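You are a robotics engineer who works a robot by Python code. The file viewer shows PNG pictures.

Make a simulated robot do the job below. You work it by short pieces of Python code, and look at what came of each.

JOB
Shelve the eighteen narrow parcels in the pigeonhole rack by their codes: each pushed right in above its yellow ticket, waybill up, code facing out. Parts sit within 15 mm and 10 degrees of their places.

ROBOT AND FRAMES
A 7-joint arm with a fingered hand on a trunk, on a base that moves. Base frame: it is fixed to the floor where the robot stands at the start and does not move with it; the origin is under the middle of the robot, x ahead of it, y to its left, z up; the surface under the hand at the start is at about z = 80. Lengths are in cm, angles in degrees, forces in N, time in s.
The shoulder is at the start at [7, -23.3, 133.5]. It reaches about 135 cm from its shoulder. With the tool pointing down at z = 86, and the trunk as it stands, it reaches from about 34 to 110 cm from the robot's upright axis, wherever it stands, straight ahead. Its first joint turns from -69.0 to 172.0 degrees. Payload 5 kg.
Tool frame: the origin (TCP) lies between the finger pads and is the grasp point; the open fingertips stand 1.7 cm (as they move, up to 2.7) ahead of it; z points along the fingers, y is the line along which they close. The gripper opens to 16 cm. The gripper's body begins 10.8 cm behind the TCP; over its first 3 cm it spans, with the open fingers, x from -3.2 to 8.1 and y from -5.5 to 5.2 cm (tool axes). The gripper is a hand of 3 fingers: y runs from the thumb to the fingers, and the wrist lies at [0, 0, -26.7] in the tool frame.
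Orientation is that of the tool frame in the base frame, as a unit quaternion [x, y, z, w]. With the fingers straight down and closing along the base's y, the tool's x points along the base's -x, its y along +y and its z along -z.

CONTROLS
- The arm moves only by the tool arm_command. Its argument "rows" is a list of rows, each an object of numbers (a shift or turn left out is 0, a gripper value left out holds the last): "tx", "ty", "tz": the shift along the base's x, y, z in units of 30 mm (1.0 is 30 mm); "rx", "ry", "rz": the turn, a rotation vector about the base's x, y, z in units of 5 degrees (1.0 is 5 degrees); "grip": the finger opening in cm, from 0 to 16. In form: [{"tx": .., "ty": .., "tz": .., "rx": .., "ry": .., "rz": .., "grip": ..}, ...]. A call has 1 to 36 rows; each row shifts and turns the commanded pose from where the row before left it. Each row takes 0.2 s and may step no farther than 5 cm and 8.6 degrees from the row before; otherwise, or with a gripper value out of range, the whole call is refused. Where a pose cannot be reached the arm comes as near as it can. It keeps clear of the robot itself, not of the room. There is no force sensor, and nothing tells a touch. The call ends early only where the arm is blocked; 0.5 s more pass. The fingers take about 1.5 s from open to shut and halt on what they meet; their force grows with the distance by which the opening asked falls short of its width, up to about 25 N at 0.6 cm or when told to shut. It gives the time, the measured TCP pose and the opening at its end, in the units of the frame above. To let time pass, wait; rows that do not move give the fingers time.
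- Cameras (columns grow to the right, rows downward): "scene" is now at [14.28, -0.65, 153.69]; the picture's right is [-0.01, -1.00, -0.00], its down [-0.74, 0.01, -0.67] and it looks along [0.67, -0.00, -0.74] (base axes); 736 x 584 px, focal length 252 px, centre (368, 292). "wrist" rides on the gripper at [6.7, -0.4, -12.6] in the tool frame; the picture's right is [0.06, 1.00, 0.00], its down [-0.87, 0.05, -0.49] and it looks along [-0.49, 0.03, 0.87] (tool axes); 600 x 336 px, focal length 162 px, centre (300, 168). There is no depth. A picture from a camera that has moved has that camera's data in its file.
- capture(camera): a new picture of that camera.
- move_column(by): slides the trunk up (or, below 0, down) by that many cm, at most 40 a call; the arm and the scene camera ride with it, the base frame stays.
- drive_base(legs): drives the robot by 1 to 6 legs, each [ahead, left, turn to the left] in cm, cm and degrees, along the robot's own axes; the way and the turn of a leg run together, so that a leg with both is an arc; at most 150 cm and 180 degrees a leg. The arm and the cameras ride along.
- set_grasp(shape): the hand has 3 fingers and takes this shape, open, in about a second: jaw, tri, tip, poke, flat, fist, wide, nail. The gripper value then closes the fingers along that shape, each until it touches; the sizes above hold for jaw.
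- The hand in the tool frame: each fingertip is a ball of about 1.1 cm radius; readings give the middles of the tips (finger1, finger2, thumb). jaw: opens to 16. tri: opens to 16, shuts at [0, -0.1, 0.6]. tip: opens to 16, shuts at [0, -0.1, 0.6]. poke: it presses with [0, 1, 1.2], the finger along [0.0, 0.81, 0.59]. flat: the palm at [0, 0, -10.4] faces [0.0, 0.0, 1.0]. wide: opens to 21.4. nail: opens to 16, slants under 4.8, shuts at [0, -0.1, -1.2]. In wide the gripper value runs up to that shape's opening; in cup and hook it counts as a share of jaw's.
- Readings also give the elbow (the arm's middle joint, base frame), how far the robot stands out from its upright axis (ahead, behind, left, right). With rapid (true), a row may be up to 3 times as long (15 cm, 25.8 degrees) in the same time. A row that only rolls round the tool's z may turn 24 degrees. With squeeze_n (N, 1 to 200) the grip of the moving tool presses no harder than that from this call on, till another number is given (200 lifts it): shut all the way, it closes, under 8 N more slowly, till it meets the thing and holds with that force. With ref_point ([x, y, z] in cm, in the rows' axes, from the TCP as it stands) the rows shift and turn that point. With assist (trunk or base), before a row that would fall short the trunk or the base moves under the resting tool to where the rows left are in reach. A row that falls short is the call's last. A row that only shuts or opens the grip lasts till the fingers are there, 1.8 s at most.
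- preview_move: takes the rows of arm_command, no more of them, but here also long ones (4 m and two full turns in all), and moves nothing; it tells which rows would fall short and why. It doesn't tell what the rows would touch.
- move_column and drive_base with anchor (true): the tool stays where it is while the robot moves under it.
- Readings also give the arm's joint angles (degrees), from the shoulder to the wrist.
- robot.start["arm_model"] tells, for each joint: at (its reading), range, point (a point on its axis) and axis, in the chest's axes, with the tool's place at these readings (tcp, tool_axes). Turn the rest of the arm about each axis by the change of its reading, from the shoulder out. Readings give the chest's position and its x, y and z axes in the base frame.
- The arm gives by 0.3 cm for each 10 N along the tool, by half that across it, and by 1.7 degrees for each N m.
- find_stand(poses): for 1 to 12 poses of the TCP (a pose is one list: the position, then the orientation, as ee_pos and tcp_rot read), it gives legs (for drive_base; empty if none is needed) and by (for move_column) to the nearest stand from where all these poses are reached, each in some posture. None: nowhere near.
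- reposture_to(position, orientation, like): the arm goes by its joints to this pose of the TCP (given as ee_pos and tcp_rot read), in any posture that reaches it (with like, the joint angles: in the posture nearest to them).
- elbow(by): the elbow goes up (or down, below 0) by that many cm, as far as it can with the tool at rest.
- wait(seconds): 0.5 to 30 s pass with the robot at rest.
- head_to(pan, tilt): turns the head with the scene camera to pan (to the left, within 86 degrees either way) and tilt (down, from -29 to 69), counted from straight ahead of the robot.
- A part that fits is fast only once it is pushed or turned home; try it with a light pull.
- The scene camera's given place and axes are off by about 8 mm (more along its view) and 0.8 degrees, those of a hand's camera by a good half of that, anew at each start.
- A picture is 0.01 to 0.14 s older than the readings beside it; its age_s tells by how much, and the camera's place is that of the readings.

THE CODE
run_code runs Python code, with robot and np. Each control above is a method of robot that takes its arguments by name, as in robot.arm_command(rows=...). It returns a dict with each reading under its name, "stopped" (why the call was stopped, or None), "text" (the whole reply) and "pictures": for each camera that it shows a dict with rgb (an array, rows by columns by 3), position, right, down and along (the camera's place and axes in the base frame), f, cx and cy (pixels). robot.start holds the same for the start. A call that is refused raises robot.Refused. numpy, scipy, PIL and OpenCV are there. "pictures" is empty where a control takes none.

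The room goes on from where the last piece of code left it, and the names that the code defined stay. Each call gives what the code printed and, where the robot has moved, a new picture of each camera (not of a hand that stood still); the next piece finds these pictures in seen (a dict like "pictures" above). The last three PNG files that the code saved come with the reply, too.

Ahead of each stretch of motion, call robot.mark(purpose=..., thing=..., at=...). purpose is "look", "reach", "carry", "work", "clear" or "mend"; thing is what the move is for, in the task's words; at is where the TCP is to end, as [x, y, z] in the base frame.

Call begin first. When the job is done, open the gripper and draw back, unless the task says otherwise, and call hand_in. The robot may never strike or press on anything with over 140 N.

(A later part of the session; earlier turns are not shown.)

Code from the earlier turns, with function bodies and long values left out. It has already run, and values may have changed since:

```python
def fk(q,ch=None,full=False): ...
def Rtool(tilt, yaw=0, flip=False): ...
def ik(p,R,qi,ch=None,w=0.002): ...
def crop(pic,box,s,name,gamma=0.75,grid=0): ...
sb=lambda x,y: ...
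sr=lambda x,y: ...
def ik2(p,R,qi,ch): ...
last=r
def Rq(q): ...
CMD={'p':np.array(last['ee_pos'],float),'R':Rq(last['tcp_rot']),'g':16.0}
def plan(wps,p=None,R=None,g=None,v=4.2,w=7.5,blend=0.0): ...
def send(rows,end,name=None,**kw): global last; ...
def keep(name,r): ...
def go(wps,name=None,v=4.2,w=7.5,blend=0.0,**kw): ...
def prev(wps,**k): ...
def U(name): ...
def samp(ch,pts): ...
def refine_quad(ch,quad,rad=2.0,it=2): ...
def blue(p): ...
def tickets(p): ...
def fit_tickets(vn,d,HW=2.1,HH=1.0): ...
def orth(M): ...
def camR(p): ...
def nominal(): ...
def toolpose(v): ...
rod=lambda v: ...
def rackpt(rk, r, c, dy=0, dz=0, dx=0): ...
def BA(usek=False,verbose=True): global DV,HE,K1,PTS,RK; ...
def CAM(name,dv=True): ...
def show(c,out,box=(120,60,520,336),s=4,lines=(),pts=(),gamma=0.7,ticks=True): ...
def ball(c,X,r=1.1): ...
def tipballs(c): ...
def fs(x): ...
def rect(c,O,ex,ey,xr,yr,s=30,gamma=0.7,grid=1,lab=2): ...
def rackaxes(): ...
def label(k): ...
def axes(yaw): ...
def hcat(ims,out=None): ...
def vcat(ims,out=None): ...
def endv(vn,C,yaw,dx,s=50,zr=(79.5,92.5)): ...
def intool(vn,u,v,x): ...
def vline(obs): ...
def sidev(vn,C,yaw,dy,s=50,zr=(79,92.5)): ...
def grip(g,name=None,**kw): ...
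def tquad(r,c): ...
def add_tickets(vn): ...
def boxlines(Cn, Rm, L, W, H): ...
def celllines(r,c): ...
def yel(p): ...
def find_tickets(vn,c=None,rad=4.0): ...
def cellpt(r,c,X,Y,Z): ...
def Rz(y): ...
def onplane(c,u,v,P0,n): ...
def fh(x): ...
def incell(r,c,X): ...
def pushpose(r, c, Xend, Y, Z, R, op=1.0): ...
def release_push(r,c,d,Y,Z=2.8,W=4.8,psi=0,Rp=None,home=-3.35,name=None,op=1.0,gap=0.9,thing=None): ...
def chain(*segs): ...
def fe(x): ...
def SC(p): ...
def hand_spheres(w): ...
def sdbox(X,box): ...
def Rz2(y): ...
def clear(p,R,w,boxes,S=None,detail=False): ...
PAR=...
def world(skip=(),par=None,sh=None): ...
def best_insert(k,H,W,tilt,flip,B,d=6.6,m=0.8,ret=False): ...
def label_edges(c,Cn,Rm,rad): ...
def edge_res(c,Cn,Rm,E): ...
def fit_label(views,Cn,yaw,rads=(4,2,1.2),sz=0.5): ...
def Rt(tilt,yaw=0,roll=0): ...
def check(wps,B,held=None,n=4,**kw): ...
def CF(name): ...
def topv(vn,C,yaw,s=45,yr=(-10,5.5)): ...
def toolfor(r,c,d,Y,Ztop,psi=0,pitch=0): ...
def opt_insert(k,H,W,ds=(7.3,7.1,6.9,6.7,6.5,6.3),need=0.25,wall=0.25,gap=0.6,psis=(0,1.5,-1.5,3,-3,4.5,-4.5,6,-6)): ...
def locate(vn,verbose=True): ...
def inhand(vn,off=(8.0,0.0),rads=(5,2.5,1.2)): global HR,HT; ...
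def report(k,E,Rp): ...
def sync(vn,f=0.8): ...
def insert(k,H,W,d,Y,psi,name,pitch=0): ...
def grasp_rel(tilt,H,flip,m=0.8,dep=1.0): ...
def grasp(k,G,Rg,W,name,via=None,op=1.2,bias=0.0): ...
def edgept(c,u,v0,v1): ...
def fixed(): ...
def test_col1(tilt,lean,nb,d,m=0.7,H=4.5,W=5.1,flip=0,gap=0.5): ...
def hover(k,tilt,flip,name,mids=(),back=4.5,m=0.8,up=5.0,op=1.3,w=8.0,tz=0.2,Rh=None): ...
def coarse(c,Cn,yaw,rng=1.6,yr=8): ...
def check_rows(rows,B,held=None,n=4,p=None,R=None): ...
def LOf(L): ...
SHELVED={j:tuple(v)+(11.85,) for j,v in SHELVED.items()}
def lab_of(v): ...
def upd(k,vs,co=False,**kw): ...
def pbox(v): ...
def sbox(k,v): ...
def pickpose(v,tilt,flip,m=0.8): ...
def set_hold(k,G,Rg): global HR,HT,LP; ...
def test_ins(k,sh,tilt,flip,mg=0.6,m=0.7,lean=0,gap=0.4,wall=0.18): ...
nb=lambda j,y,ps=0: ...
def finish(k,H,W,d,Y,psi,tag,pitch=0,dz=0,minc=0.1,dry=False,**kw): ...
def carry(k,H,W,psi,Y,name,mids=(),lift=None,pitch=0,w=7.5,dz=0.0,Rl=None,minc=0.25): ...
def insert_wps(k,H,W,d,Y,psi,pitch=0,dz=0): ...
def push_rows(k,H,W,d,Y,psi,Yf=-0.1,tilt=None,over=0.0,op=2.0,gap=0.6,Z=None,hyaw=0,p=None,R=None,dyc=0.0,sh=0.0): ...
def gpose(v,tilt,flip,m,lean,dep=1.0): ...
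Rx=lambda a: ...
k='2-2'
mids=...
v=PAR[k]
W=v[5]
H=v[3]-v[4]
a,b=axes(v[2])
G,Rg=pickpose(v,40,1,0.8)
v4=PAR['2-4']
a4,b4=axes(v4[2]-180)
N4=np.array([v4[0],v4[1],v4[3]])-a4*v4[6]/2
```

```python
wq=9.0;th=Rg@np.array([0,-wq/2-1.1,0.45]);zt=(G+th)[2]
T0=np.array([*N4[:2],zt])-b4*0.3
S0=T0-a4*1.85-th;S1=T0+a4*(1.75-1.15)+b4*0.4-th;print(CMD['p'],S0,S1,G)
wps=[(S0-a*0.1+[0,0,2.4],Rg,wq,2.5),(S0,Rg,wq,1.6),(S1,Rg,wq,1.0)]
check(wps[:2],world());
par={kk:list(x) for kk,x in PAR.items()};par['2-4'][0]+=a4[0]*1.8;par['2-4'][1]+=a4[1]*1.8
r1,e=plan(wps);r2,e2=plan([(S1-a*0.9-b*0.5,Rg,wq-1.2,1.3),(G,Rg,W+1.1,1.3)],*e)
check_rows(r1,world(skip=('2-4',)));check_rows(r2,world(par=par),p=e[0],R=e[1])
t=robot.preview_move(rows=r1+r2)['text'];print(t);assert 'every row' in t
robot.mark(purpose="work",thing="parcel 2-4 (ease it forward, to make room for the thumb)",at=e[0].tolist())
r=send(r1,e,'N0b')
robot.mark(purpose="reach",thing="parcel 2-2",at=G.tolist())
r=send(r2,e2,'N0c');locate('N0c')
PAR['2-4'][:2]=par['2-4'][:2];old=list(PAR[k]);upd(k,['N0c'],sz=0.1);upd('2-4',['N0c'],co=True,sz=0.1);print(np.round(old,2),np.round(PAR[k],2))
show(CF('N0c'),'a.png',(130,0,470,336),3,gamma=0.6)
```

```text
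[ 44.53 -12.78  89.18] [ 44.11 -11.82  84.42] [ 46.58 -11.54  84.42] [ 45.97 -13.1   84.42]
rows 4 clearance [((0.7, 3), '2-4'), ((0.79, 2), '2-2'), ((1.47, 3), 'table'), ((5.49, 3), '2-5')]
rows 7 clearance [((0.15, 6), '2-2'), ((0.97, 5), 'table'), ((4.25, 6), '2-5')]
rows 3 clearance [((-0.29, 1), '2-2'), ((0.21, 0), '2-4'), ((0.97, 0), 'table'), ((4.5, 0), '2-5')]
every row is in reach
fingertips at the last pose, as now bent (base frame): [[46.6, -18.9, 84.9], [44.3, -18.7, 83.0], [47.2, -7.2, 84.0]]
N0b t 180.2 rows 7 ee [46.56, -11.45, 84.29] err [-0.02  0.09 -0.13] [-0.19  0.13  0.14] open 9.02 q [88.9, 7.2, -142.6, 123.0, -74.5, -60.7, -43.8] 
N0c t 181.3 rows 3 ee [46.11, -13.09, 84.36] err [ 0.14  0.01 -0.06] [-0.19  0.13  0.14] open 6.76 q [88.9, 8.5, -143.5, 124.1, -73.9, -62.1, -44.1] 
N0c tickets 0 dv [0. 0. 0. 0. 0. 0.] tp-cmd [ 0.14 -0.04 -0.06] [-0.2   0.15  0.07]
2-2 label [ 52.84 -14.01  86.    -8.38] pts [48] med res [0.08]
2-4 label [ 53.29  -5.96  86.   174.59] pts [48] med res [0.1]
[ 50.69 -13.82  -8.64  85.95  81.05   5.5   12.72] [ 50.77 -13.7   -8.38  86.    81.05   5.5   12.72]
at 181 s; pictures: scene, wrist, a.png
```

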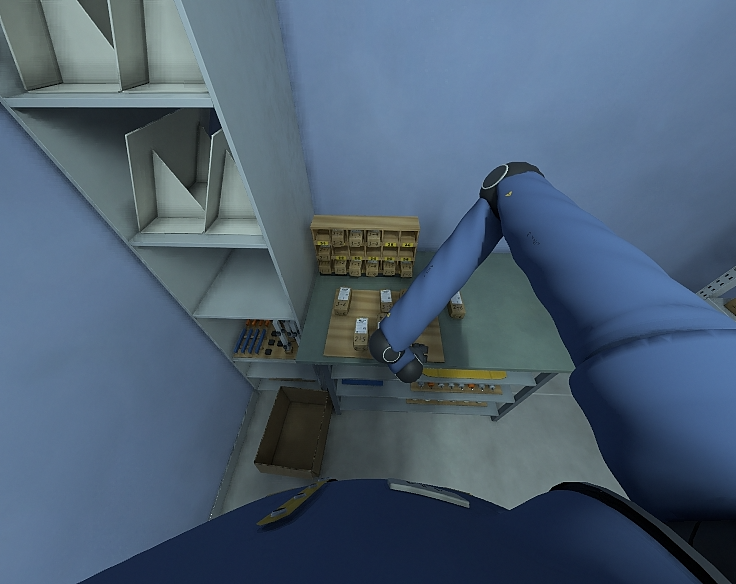

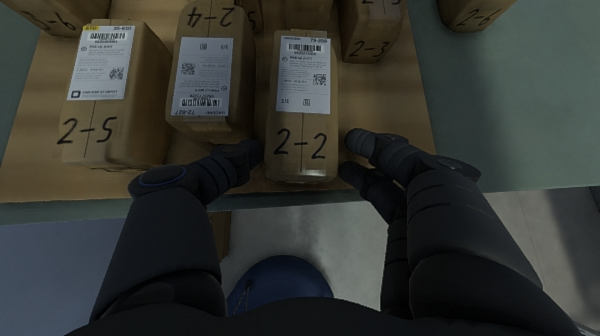

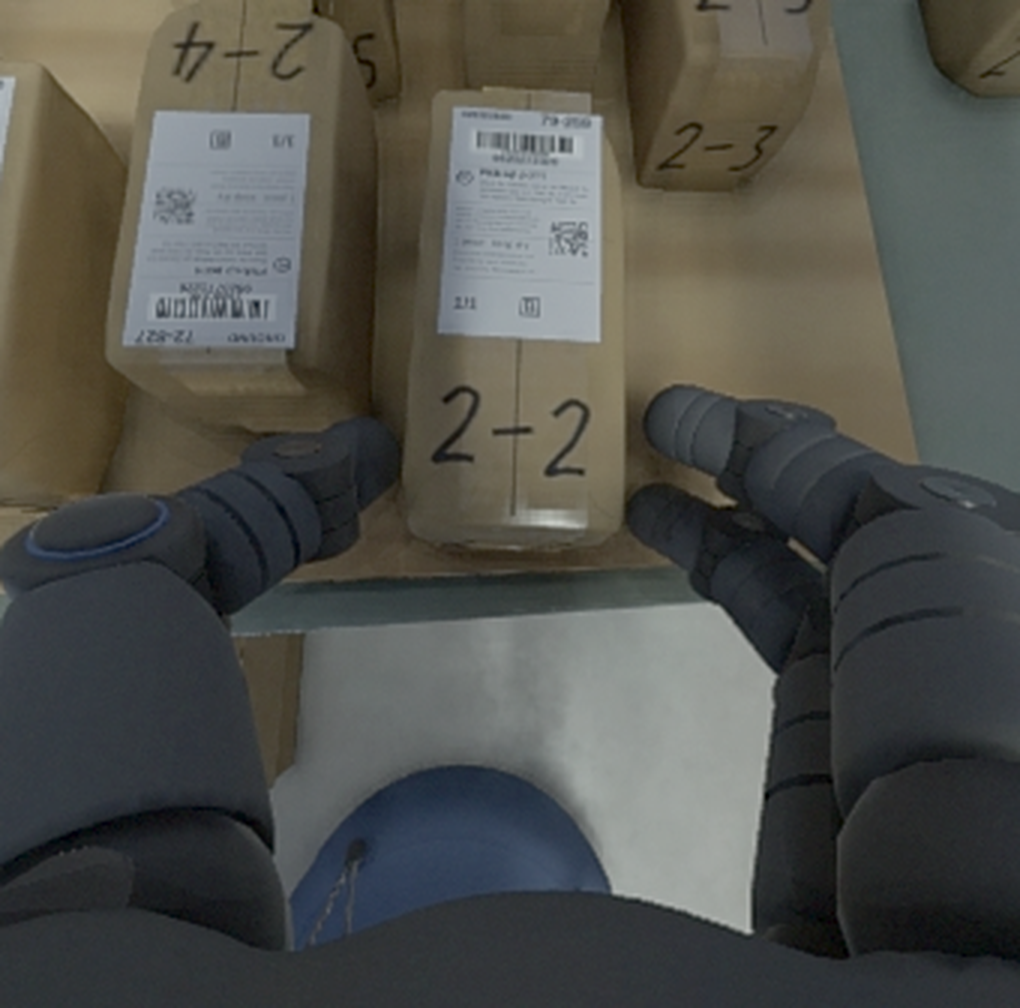

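```python
c=CAM('N0c');v=PAR[k];H=v[3]-v[4];set_hold(k,c['tp'],c['tR'])
r=send([dict(grip=float(W-1.2))],(CMD['p'],CMD['R'],W-1.2),'N1',squeeze_n=18);print(r['fingertips'],H)
opt_insert(k,H,W,ds=(7.1,6.95),wall=0.2)
pre=toolfor(2,2,-1.8,-0.3,H+0.6,4,0)
wps=[(CMD['p']+[0.3,0,6.5],None,None,2.5),(np.array([57,-3,95.5]),None,None,4.2),(*pre,None,3.2)]
rows,end=plan(wps,w=7.5,blend=0.5);print(robot.preview_move(rows=rows)['text'])
```

```text
N1 t 182.2 rows 1 ee [46.08, -13.04, 84.39] err [ 0.11  0.06 -0.03] [-0.19  0.13  0.14] open 5.4 q [88.9, 8.5, -143.5, 124.1, -74.1, -62.1, -44.0] 
[[1.53, 3.72, 0.62], [-1.5, 3.77, 0.55], [0.04, -3.68, 0.45]] 4.947855022230428
d,psi,Y,clear [(7.1, 4.5, -0.32, 0.22), (6.95, 4.5, -0.27, 0.26)]
every row is in reach
fingertips at the last pose, as now bent (base frame): [[76.8, 7.5, 97.4], [74.5, 7.5, 95.5], [75.4, 14.9, 96.6]]
at 182 s; pictures: scene, wrist
```

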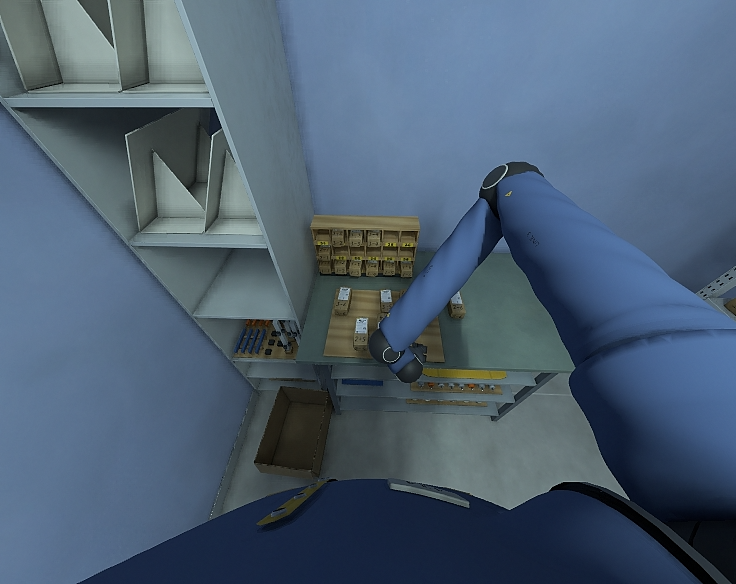

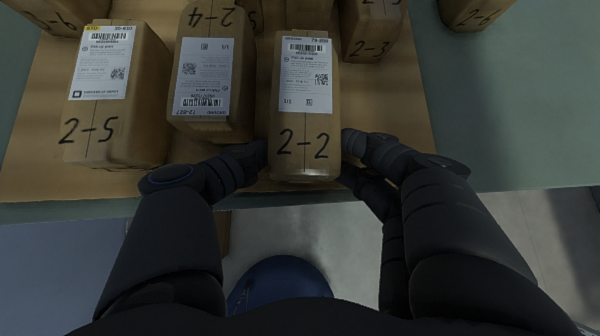

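```python
carry(k,H,W,4.0,-0.3,'N2',lift=[0.3,-0.1,6.5],mids=[(np.array([57,-3,95.5]),None,None,4.2)],pitch=0)
print(last['elbow'])
PF=-2;finish(k,H,W,7.0,-0.3,4.0,'N',dry=True,Yf=0.2,over=-0.15,gap=0.5);PF=0
```

```text
rows 16 clearance [((0.25, 0), 'Ptable'), ((1.18, 0), 'table'), ((1.3, 1), '2-4'), ((1.98, 3), 'P2-4'), ((2.38, 15), 'Ps2-1'), ((2.41, 15), 'Ps3-2')]
N2 t 185.8 rows 16 ee [75.2, 11.12, 96.87] err [ 0.02 -0.01 -0.08] [-0.36  0.11 -0.08] open 5.34 q [96.5, 4.3, -123.3, 92.1, -54.7, -34.6, -94.6] 
[[1.53, 3.72, 0.62], [-1.5, 3.77, 0.55], [0.04, -3.68, 0.45]]
N2 tickets 4 dv [-0.05  0.07 -0.06  0.    0.02  0.01] tp-cmd [-0.01  0.05 -0.11] [-0.32  0.11 -0.12]
in hand: change [ 0.13 -0.24  0.02 -0.25  2.44  0.56] pts 48 res 0.1
end top [-14.35  -1.48   5.49] nose top [-1.68 -0.5   4.92] rpy [-0.55  2.56  4.42]
[48.91, -24.33, 150.02]
rows 6 clearance [((-4.48, 3), 'Prack'), ((0.3, 5), 's2-1'), ((0.87, 5), 's3-3'), ((1.47, 5), 'rack'), ((1.67, 5), 'Ps2-1'), ((2.52, 1), 'Ps3-2')]
rows 11 clearance [((0.02, 0), 's2-1'), ((0.86, 0), 's3-3'), ((1.46, 0), 'rack'), ((3.22, 0), 's3-2'), ((3.85, 0), 's1-3'), ((4.3, 0), 's1-2')]
at 186 s; pictures: scene, wrist, a.png
```

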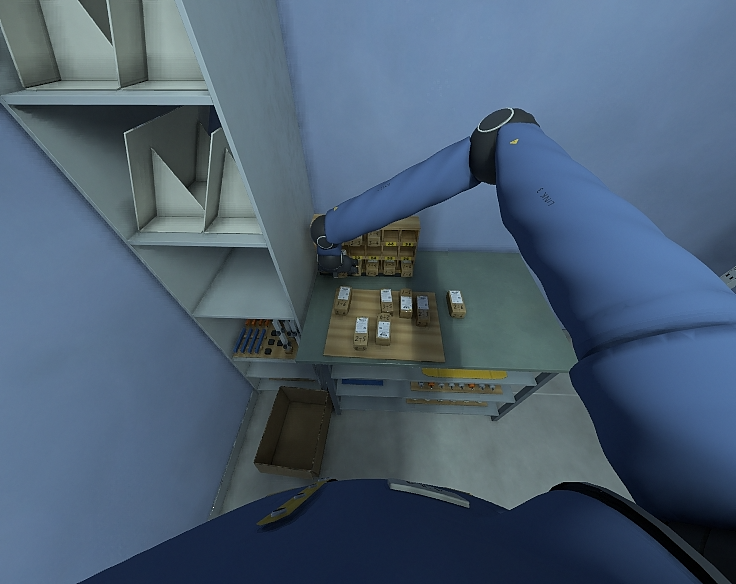

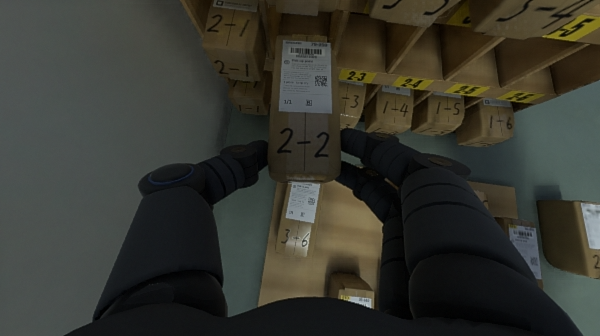

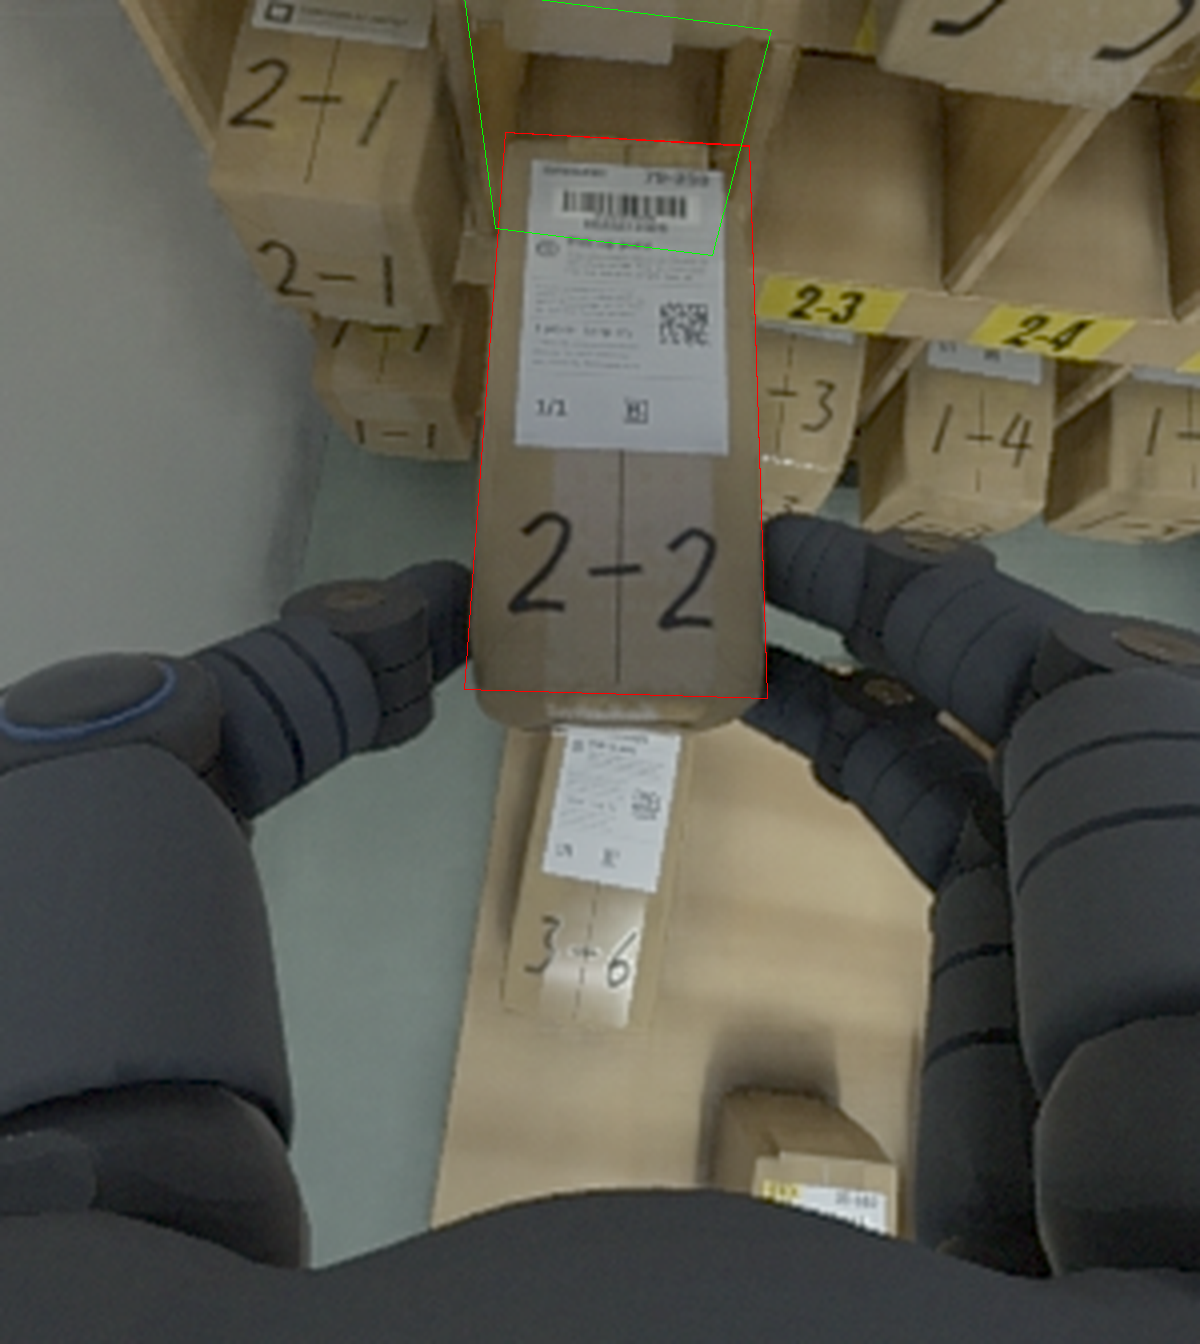

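```python
AM=robot.start['arm_model']
def armpts(r):
    q=np.array(r['joint angles']);P=np.array(AM['point'],float);A=np.array(AM['axis'],float);T=np.array(AM['tcp'],float)
    for i in range(7):
        R=rod(A[i]/np.linalg.norm(A[i])*np.radians(q[i]-AM['at'][i]));o=P[i].copy()
        P[i+1:]=(P[i+1:]-o)@R.T+o;A[i+1:]=A[i+1:]@R.T;T=R@(T-o)+o
    return P-T+np.array(r['ee_pos'])
print([k_ for k_ in last.keys()]);P=armpts(last);print(P.round(1),sdbox(P[3:],fixed()['panel']).round(1))
assert sdbox(P[3:],fixed()['panel']).min()>8
PF=-1;finish(k,H,W,7.0,-0.3,4.0,'N',Yf=0.25,over=-0.15,gap=0.5,sh=-0.08,minc=-0.05);PF=0
```

```text
['stopped', 'text', 't', 'ee_pos', 'tcp_rot', 'opening', 'shape', 'fingertips', 'joint angles', 'elbow', "joints allow a turn about the tool's z of", 'trunk travel left (down, up)', 'robot x, y, heading', 'stands out', 'chest position', 'chest axes', 'head pan, tilt', 'pictures']
[[ -6.6 -14.6 144.8]
 [ -6.6 -23.4 144.8]
 [ 10.1 -24.6 146.8]
 [ 49.5 -24.4 149.3]
 [ 57.   10.8 126.6]
 [ 58.   11.1 117.2]
 [ 61.5  11.1 113. ]] [53.2 17.3 16.9 16.8]
rows 6 clearance [((-4.47, 4), 'Prack'), ((0.32, 5), 's2-1'), ((0.79, 5), 's3-3'), ((1.49, 5), 'rack'), ((1.68, 5), 'Ps2-1'), ((2.54, 1), 'Ps3-2')]
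rows 12 clearance [((0.06, 0), 's2-1'), ((0.77, 0), 's3-3'), ((1.47, 1), 'rack'), ((3.11, 0), 's3-2'), ((3.94, 1), 's1-3'), ((4.23, 0), 's3-4')]
N3 t 187.4 rows 6 ee [84.08, 11.57, 96.49] err [ 0.14 -0.02  0.14] [ 0.22 -0.12  0.08] open 5.37 q [94.8, 2.7, -125.6, 80.9, -46.3, -32.8, -103.1] 
N3 tickets 3 dv [-0.1   0.06 -0.03 -0.06 -0.02  0.1 ] tp-cmd [-0.02 -0.04  0.03] [ 0.15 -0.09  0.26]
end top [-5.73 -0.75  4.92] nose top [6.96 0.19 5.16] rpy [ 0.15 -1.1   4.26]
N4 t 190.7 rows 12 ee [80.92, 14.49, 95.27] err [-0.25  0.   -0.02] [ 0.35 -0.14  0.18] open 1.84 q [93.1, -0.2, -122.6, 79.5, -53.2, -31.3, -97.4] 
[[1.43, 1.45, 0.37], [-1.57, 1.77, 0.56], [-0.04, -1.73, 0.37]]
N4 tickets 3 dv [-0.06  0.06 -0.01 -0.02 -0.    0.  ] tp-cmd [-0.29  0.02  0.02] [ 0.26 -0.13  0.17]
at 191 s; pictures: scene, wrist, a.png, b.png
```

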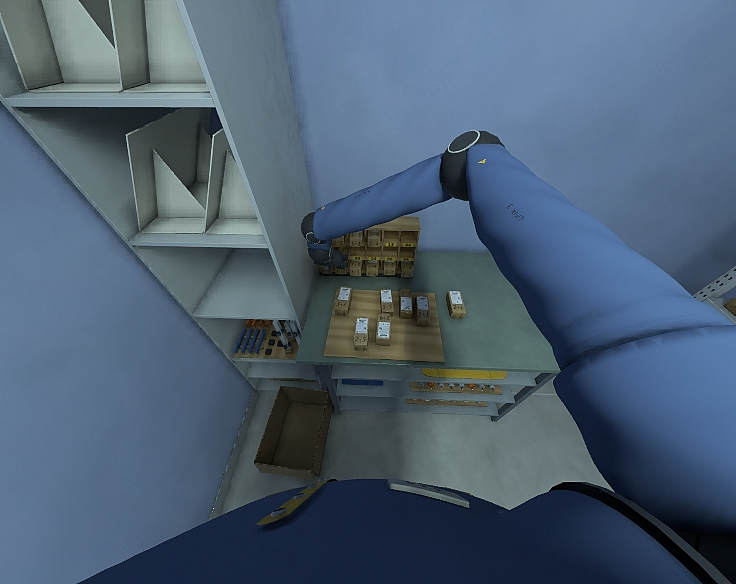

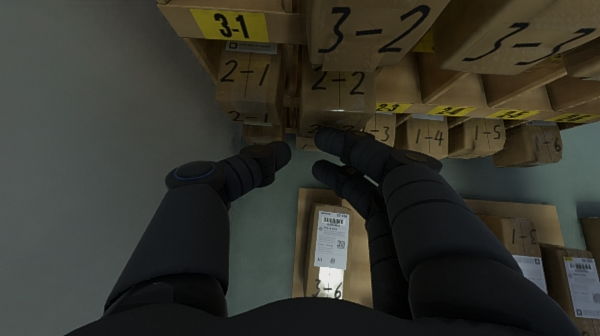

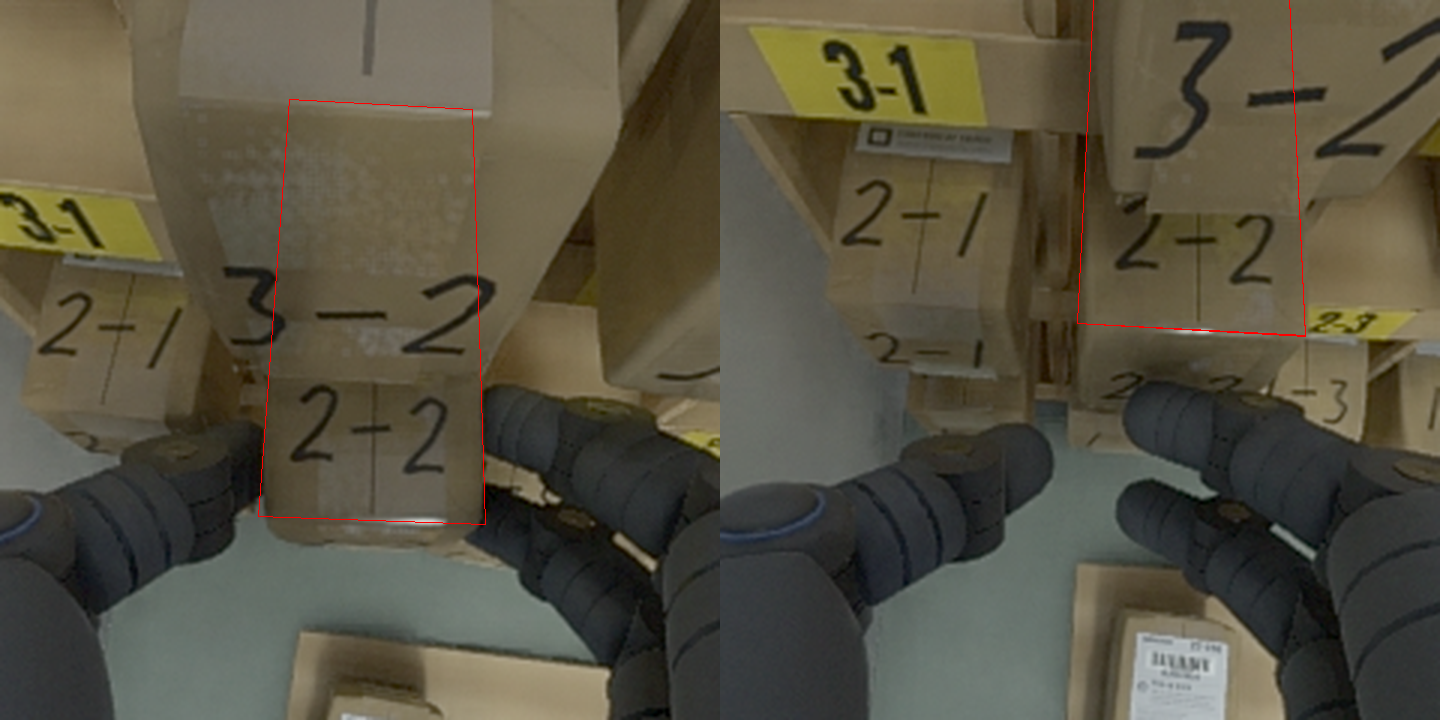

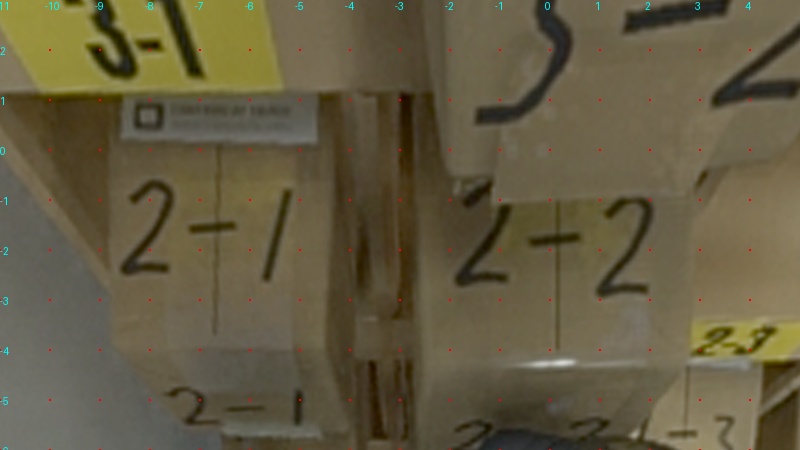

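```python
SHELVED['2-2']=(-0.17,0,4.95,5.5,12.72)
k='2-3'
hover(k,42,1,'O0',back=0,mids=[(CMD['p']+[-5,-0.5,0.5],None,2.5,3.5)])
```

```text
rows 13 clearance [((0.5, 0), 's2-2'), ((1.24, 11), '2-3'), ((2.47, 0), 's2-1'), ((3.04, 9), '3-1'), ((3.6, 10), '2-4'), ((4.08, 0), 's3-2')]
O0 t 194.0 rows 13 ee [57.83, -22.2, 89.45] err [ 0.02 -0.04  0.04] [0.16 0.01 0.36] open 6.09 q [86.3, 43.7, -125.9, 121.5, -37.6, -61.4, -117.8] 
O0 tickets 0 dv [0. 0. 0. 0. 0. 0.] tp-cmd [ 0.02 -0.08  0.05] [0.11 0.01 0.29]
2-3 label [ 66.29 -22.67  86.05  -4.51] pts [48] med res [0.11]
at 194 s; pictures: scene, wrist, a.png
```

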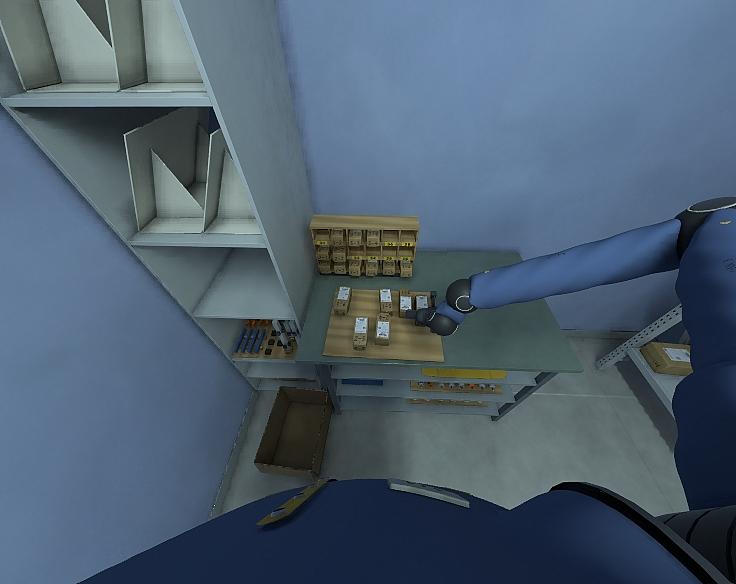

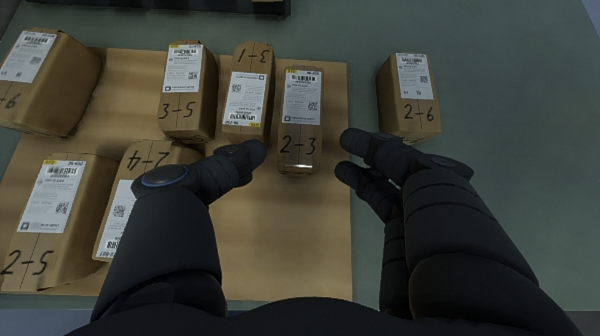

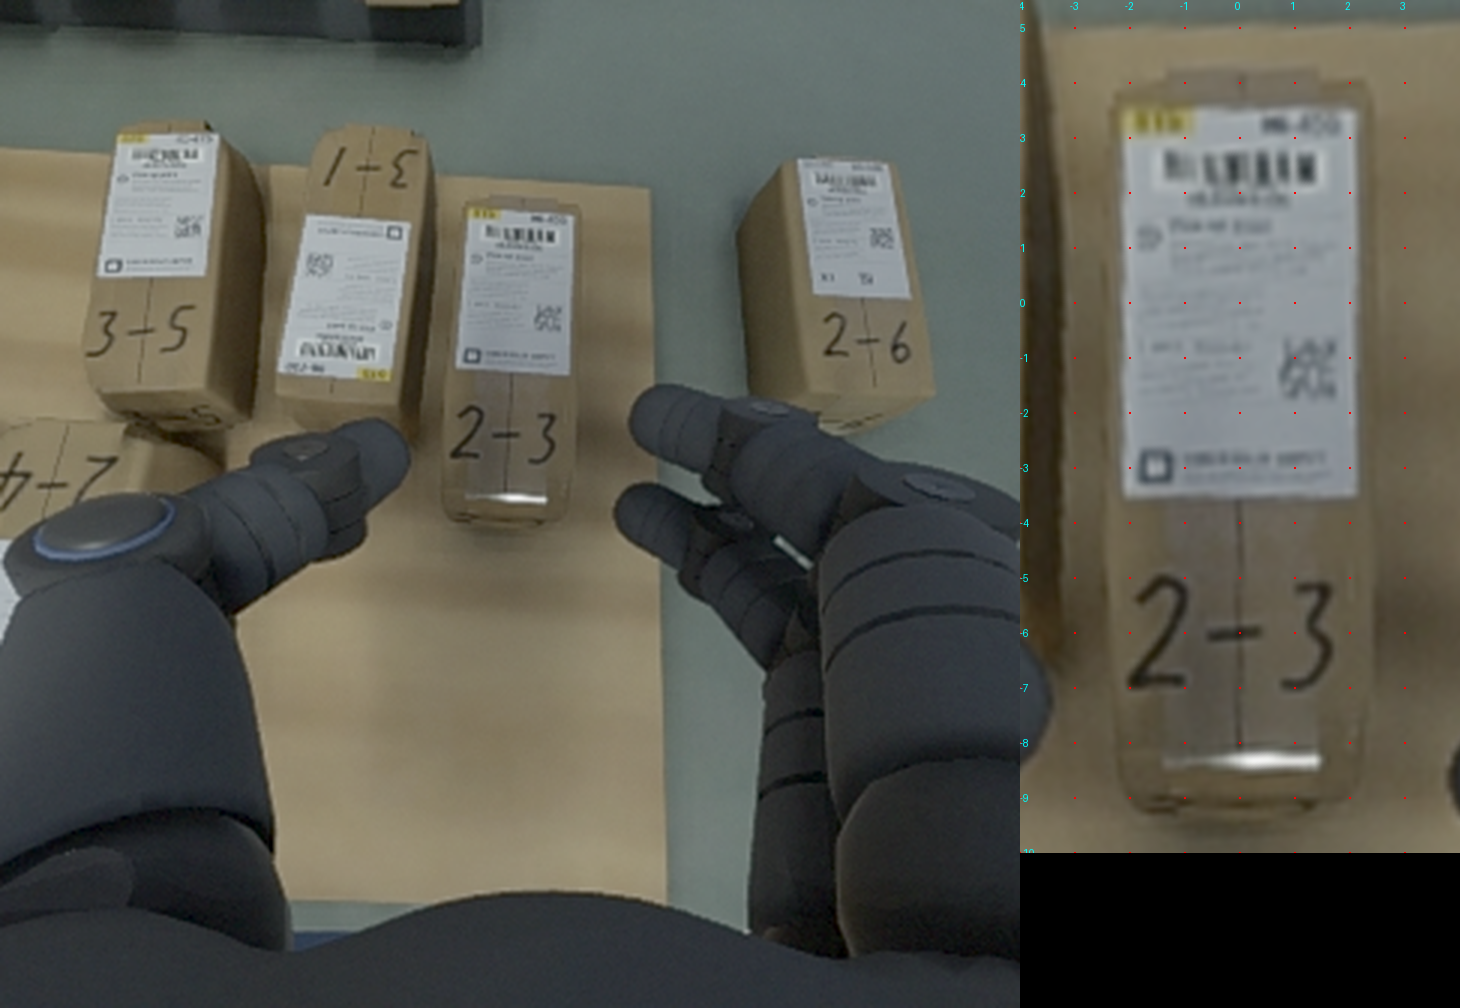

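```python
for kk in ('3-1','3-5'):
    old=list(PAR[kk]);upd(kk,['O0'],sz=0.1);print(np.round(old[:4],2),np.round(PAR[kk][:4],2))
upd('2-6',['O0'],co=True,sz=0.3);print(PAR['2-6'])
v=PAR[k];v[5]=4.82;v[4]=81.05;W=v[5];H=v[3]-v[4];G,Rg=pickpose(v,42,1,0.8);set_hold(k,G,Rg)
cl=clear(G,Rg,W+1.2,world(skip=(k,)),detail=True);print(H,cl);assert cl[0][0]>0.3;opt_insert(k,H,W,ds=(7.3,7.1,6.95))
r=grasp(k,G,Rg,W,'O1',op=1.2)
carry(k,H,W,4.5,-0.55,'O2',lift=[0.0,-0.2,6.5],mids=[(np.array([65,-10,95.5]),None,None,4.2)],pitch=-1.5)
PF=0;finish(k,H,W,7.05,-0.55,4.5,'O',dry=True,Yf=0.3,over=-0.15,gap=0.5)
```

```text
3-1 label [ 66.37 -16.    85.57 174.8 ] pts [48] med res [0.11]
[ 68.51 -16.28 174.88  85.52] [ 68.44 -16.19 174.8   85.57]
3-5 label [71.11 -7.94 85.03  1.33] pts [48] med res [0.08]
[69.16 -8.01  1.27 84.99] [69.03 -7.99  1.33 85.03]
2-6 label [ 70.35 -37.69  84.74  -3.01] pts [40] med res [0.08]
[68.35492396553309, -37.58329352036274, -3.0070711216425905, 84.73886011379442, 80.62, 5.5, 11.8]
5.001895605108331 [(0.72, '3-1', 34), (0.99, 'table', 17), (5.32, '2-4', 44), (6.48, '2-6', 4)]
d,psi,Y,clear [(7.3, 6, -0.61, 0.22), (7.1, 6, -0.61, 0.31), (6.95, 6, -0.53, 0.29)]
O1 t 196.3 rows 5 ee [59.49, -22.1, 84.45] err [ 0.09  0.02 -0.02] [ 0.3  -0.1   0.21] open 4.67 q [79.7, 44.1, -123.3, 116.1, -28.3, -61.4, -128.3] 
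[[1.56, 3.34, 0.62], [-1.53, 3.33, 0.63], [-0.03, -3.5, 0.36]]
rows 13 clearance [((0.22, 0), 'Ptable'), ((0.87, 0), '3-1'), ((1.21, 0), 'table'), ((1.77, 0), 'P3-1'), ((2.42, 12), 'Prack'), ((2.45, 12), 'Ps3-3')]
O2 t 199.4 rows 13 ee [74.81, 3.41, 96.65] err [ 0.02 -0.19 -0.04] [-0.    0.32 -0.16] open 4.67 q [84.3, 19.3, -107.3, 98.3, -57.5, -49.9, -110.9] 
[[1.56, 3.34, 0.62], [-1.53, 3.33, 0.63], [-0.03, -3.5, 0.36]]
O2 tickets 3 dv [-0.03  0.05 -0.08  0.02  0.02  0.  ] tp-cmd [ 0.03 -0.14 -0.13] [ 0.03  0.4  -0.14]
in hand: change [-0.02  0.02  0.07 -0.45  1.33 -0.19] pts 48 res 0.07
end top [-14.42  -1.8    5.18] nose top [-1.76 -0.88  5.13] rpy [-0.4   0.23  4.17]
rows 6 clearance [((-4.44, 4), 'Prack'), ((0.44, 5), 's2-2'), ((0.63, 5), 's3-4'), ((1.4, 5), 'rack'), ((2.1, 5), 'Ps2-2'), ((2.52, 1), 'Ps3-3')]
rows 11 clearance [((0.17, 0), 's2-2'), ((0.63, 0), 's3-4'), ((1.37, 0), 'rack'), ((2.8, 0), 's3-3'), ((2.84, 0), 's3-2'), ((4.22, 10), 's1-3')]
at 199 s; pictures: scene, wrist, a.png
```

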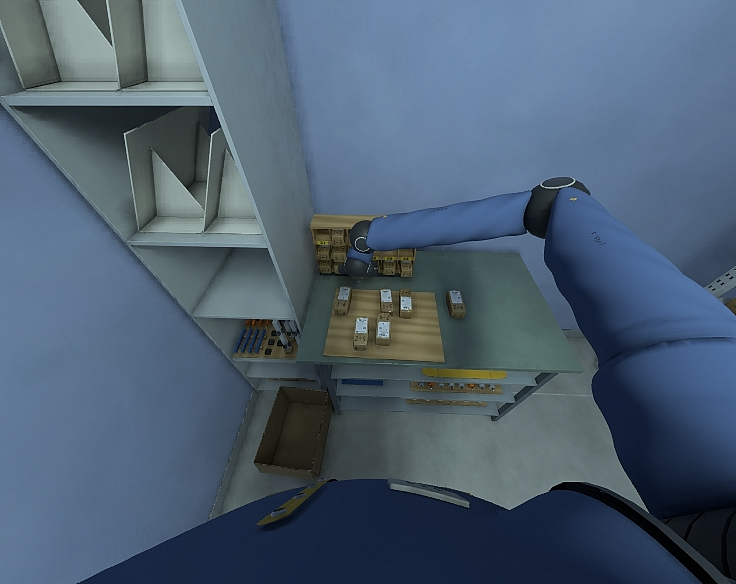

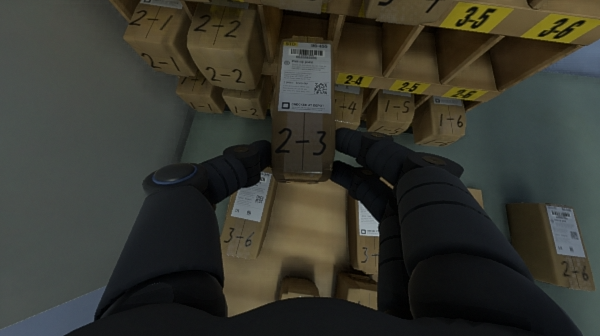

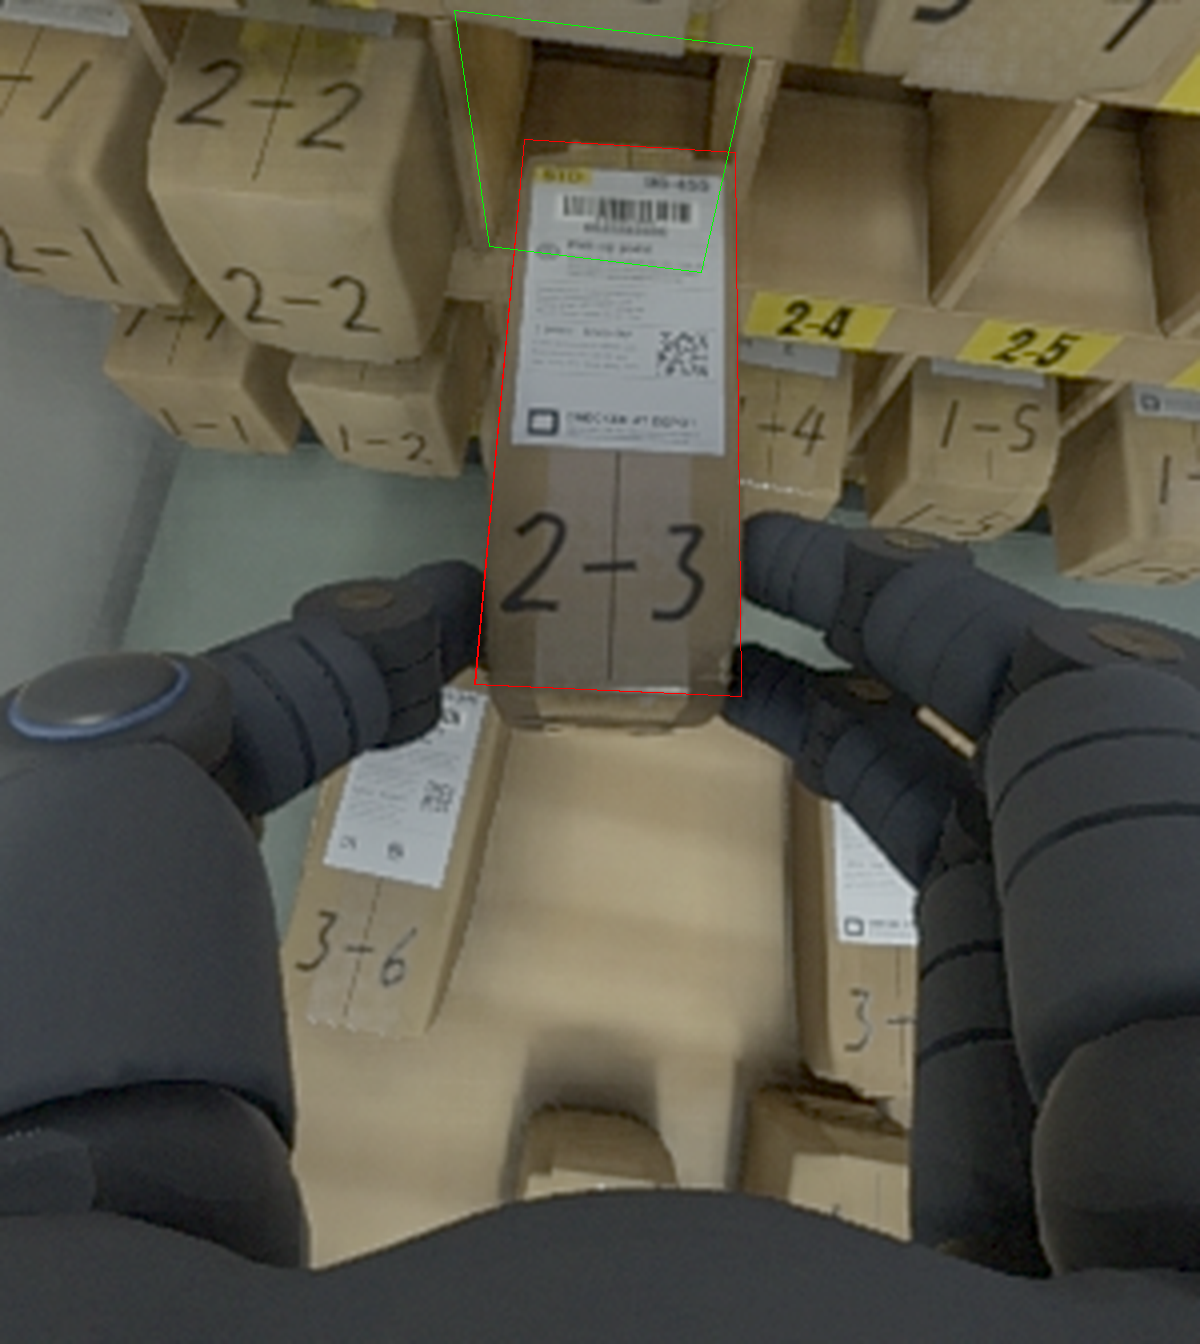

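```python
PF=0;finish(k,H,W,7.05,-0.55,4.5,'O',Yf=0.55,over=-0.15,gap=0.5)
```

```text
rows 6 clearance [((-4.44, 4), 'Prack'), ((0.44, 5), 's2-2'), ((0.63, 5), 's3-4'), ((1.4, 5), 'rack'), ((2.1, 5), 'Ps2-2'), ((2.52, 1), 'Ps3-3')]
rows 11 clearance [((0.17, 0), 's2-2'), ((0.63, 0), 's3-4'), ((1.37, 0), 'rack'), ((2.8, 0), 's3-3'), ((2.84, 0), 's3-2'), ((4.23, 10), 's1-3')]
O3 t 201.1 rows 6 ee [83.69, 4.05, 96.46] err [0.05 0.14 0.01] [ 0.34 -0.46  0.2 ] open 4.69 q [84.9, 17.4, -108.2, 86.9, -47.8, -43.3, -122.1] 
O3 tickets 1 dv [0. 0. 0. 0. 0. 0.] tp-cmd [-0.04  0.08  0.12] [ 0.23 -0.44  0.2 ]
end top [-5.69 -0.92  5.16] nose top [6.97 0.12 5.26] rpy [ 0.21 -0.44  4.7 ]
O4 t 204.2 rows 11 ee [80.69, 7.62, 95.47] err [-0.2   0.12  0.18] [ 0.24 -0.35  0.14] open 1.6 q [83.0, 12.4, -104.7, 84.5, -59.1, -43.9, -111.6] 
[[1.53, 1.29, 0.36], [-1.54, 1.52, 0.47], [0.02, -1.43, 0.26]]
O4 tickets 3 dv [-0.11  0.07 -0.02 -0.02  0.01 -0.01] tp-cmd [-0.29  0.19  0.21] [ 0.2  -0.31  0.1 ]
at 205 s; pictures: scene, wrist, a.png, b.png
```

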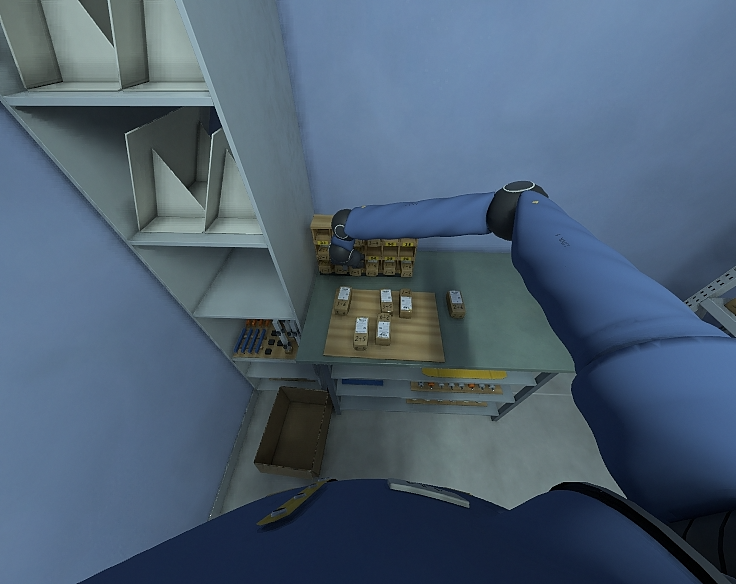

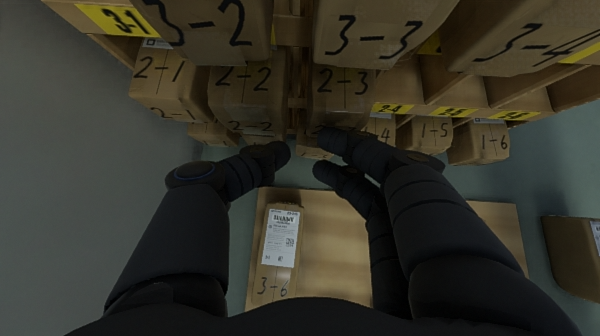

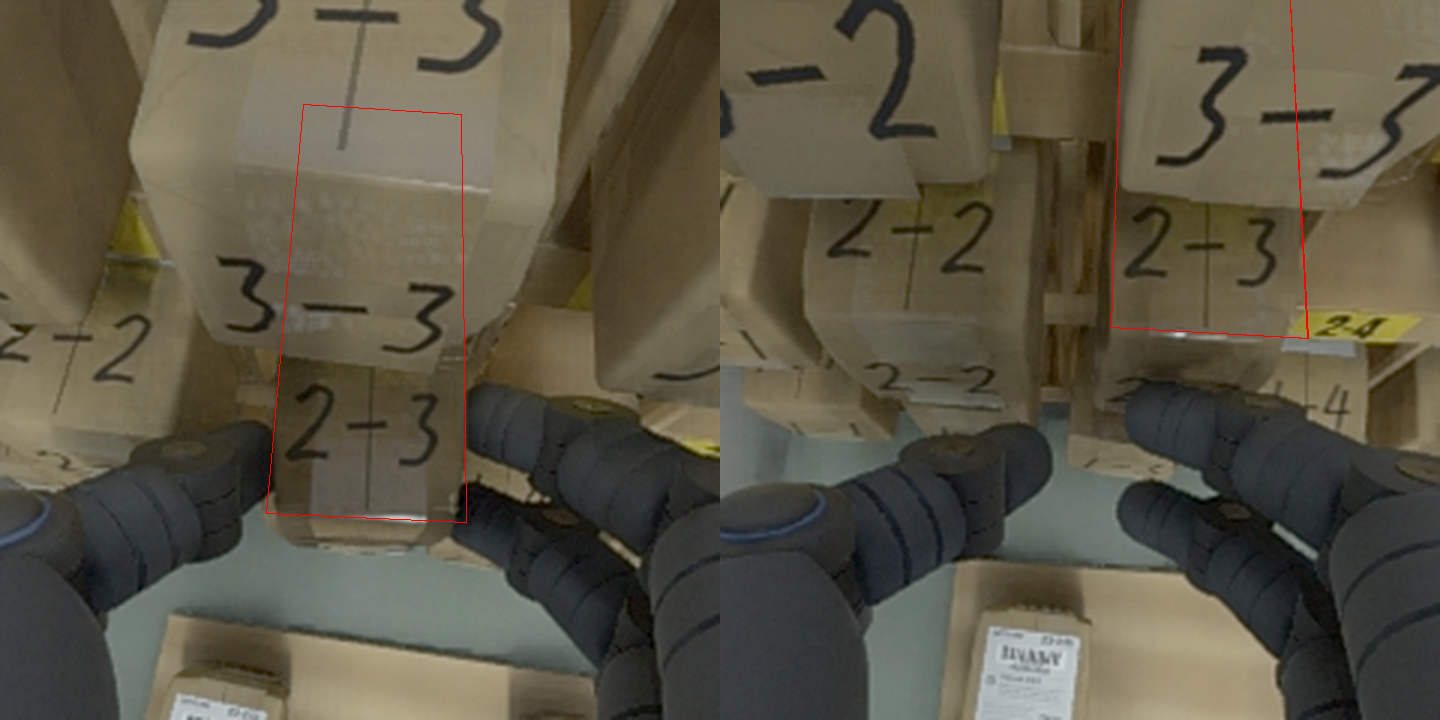

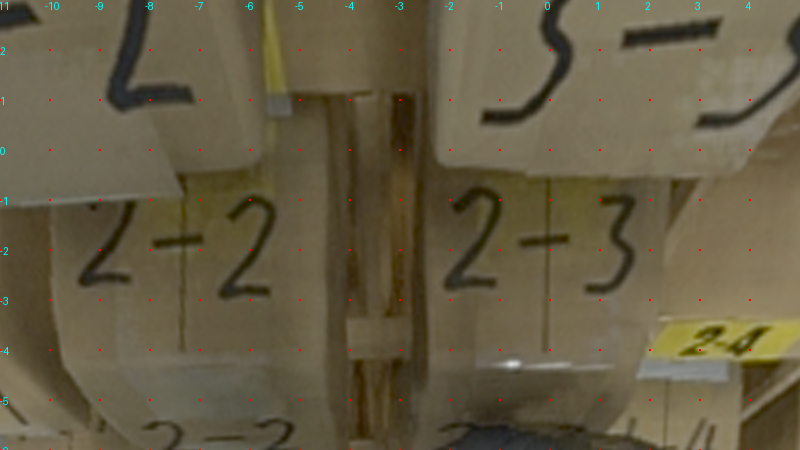

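```python
SHELVED['2-3']=(0.03,0,5.0,4.82,12.7)
k='3-1';v=PAR[k];W=v[5];H=v[3]-v[4];a,b=axes(v[2])
G,Rg,tp=gpose(v,17,0,0.7,7,0.95);set_hold(k,G,Rg);print(G,tp.round(2),clear(G,Rg,W+1.0,world(skip=(k,)),detail=True))
ex,ey=rackaxes()
wps=[(CMD['p']+[-5,-0.5,0.5],None,2.5,3.5),(np.array([70,-6,94.5]),Rtool(10,-4,1),4.5),(G+0.3*a+0.2*b+[0,0,5],Rg,W+1.2)]
check(wps,world(),w=8,blend=0.5);rows,end=plan(wps,w=8,blend=0.5)
r2,e2=plan([(G,Rg,W+1)],*end);print(robot.preview_move(rows=rows+r2)['text'])
c=CF('N3');hcat([rect(c,cellpt(3,2,0,0,5.0),-ey,ex,(-6,6),(-6,2),50,gamma=0.55,lab=1),rect(CF('N4'),cellpt(3,2,-3.35,0,0),-ey,np.array([0,0,1.]),(-6,6),(-2,6),50,gamma=0.55,lab=1)],'a.png')
```

```text
[ 72.81 -16.58  84.31] [[ 0.7   3.53 -1.82]
 [ 3.57  3.42 -0.95]
 [ 2.1  -3.46 -2.12]] [(0.32, '3-5', 38), (1.19, 'table', 34), (1.6, 'rack', 73), (3.1, 's1-6', 69)]
rows 11 clearance [((0.49, 0), 's2-3'), ((1.54, 0), 's2-2'), ((1.99, 10), '3-1'), ((2.25, 10), 'rack'), ((2.91, 10), '3-5'), ((3.96, 0), 's3-3')]
every row is in reach
fingertips at the last pose, as now bent (base frame): [[73.8, -18.9, 83.7], [71.0, -18.3, 84.5], [72.8, -14.3, 83.7]]
at 205 s; pictures: scene, wrist, a.png
```

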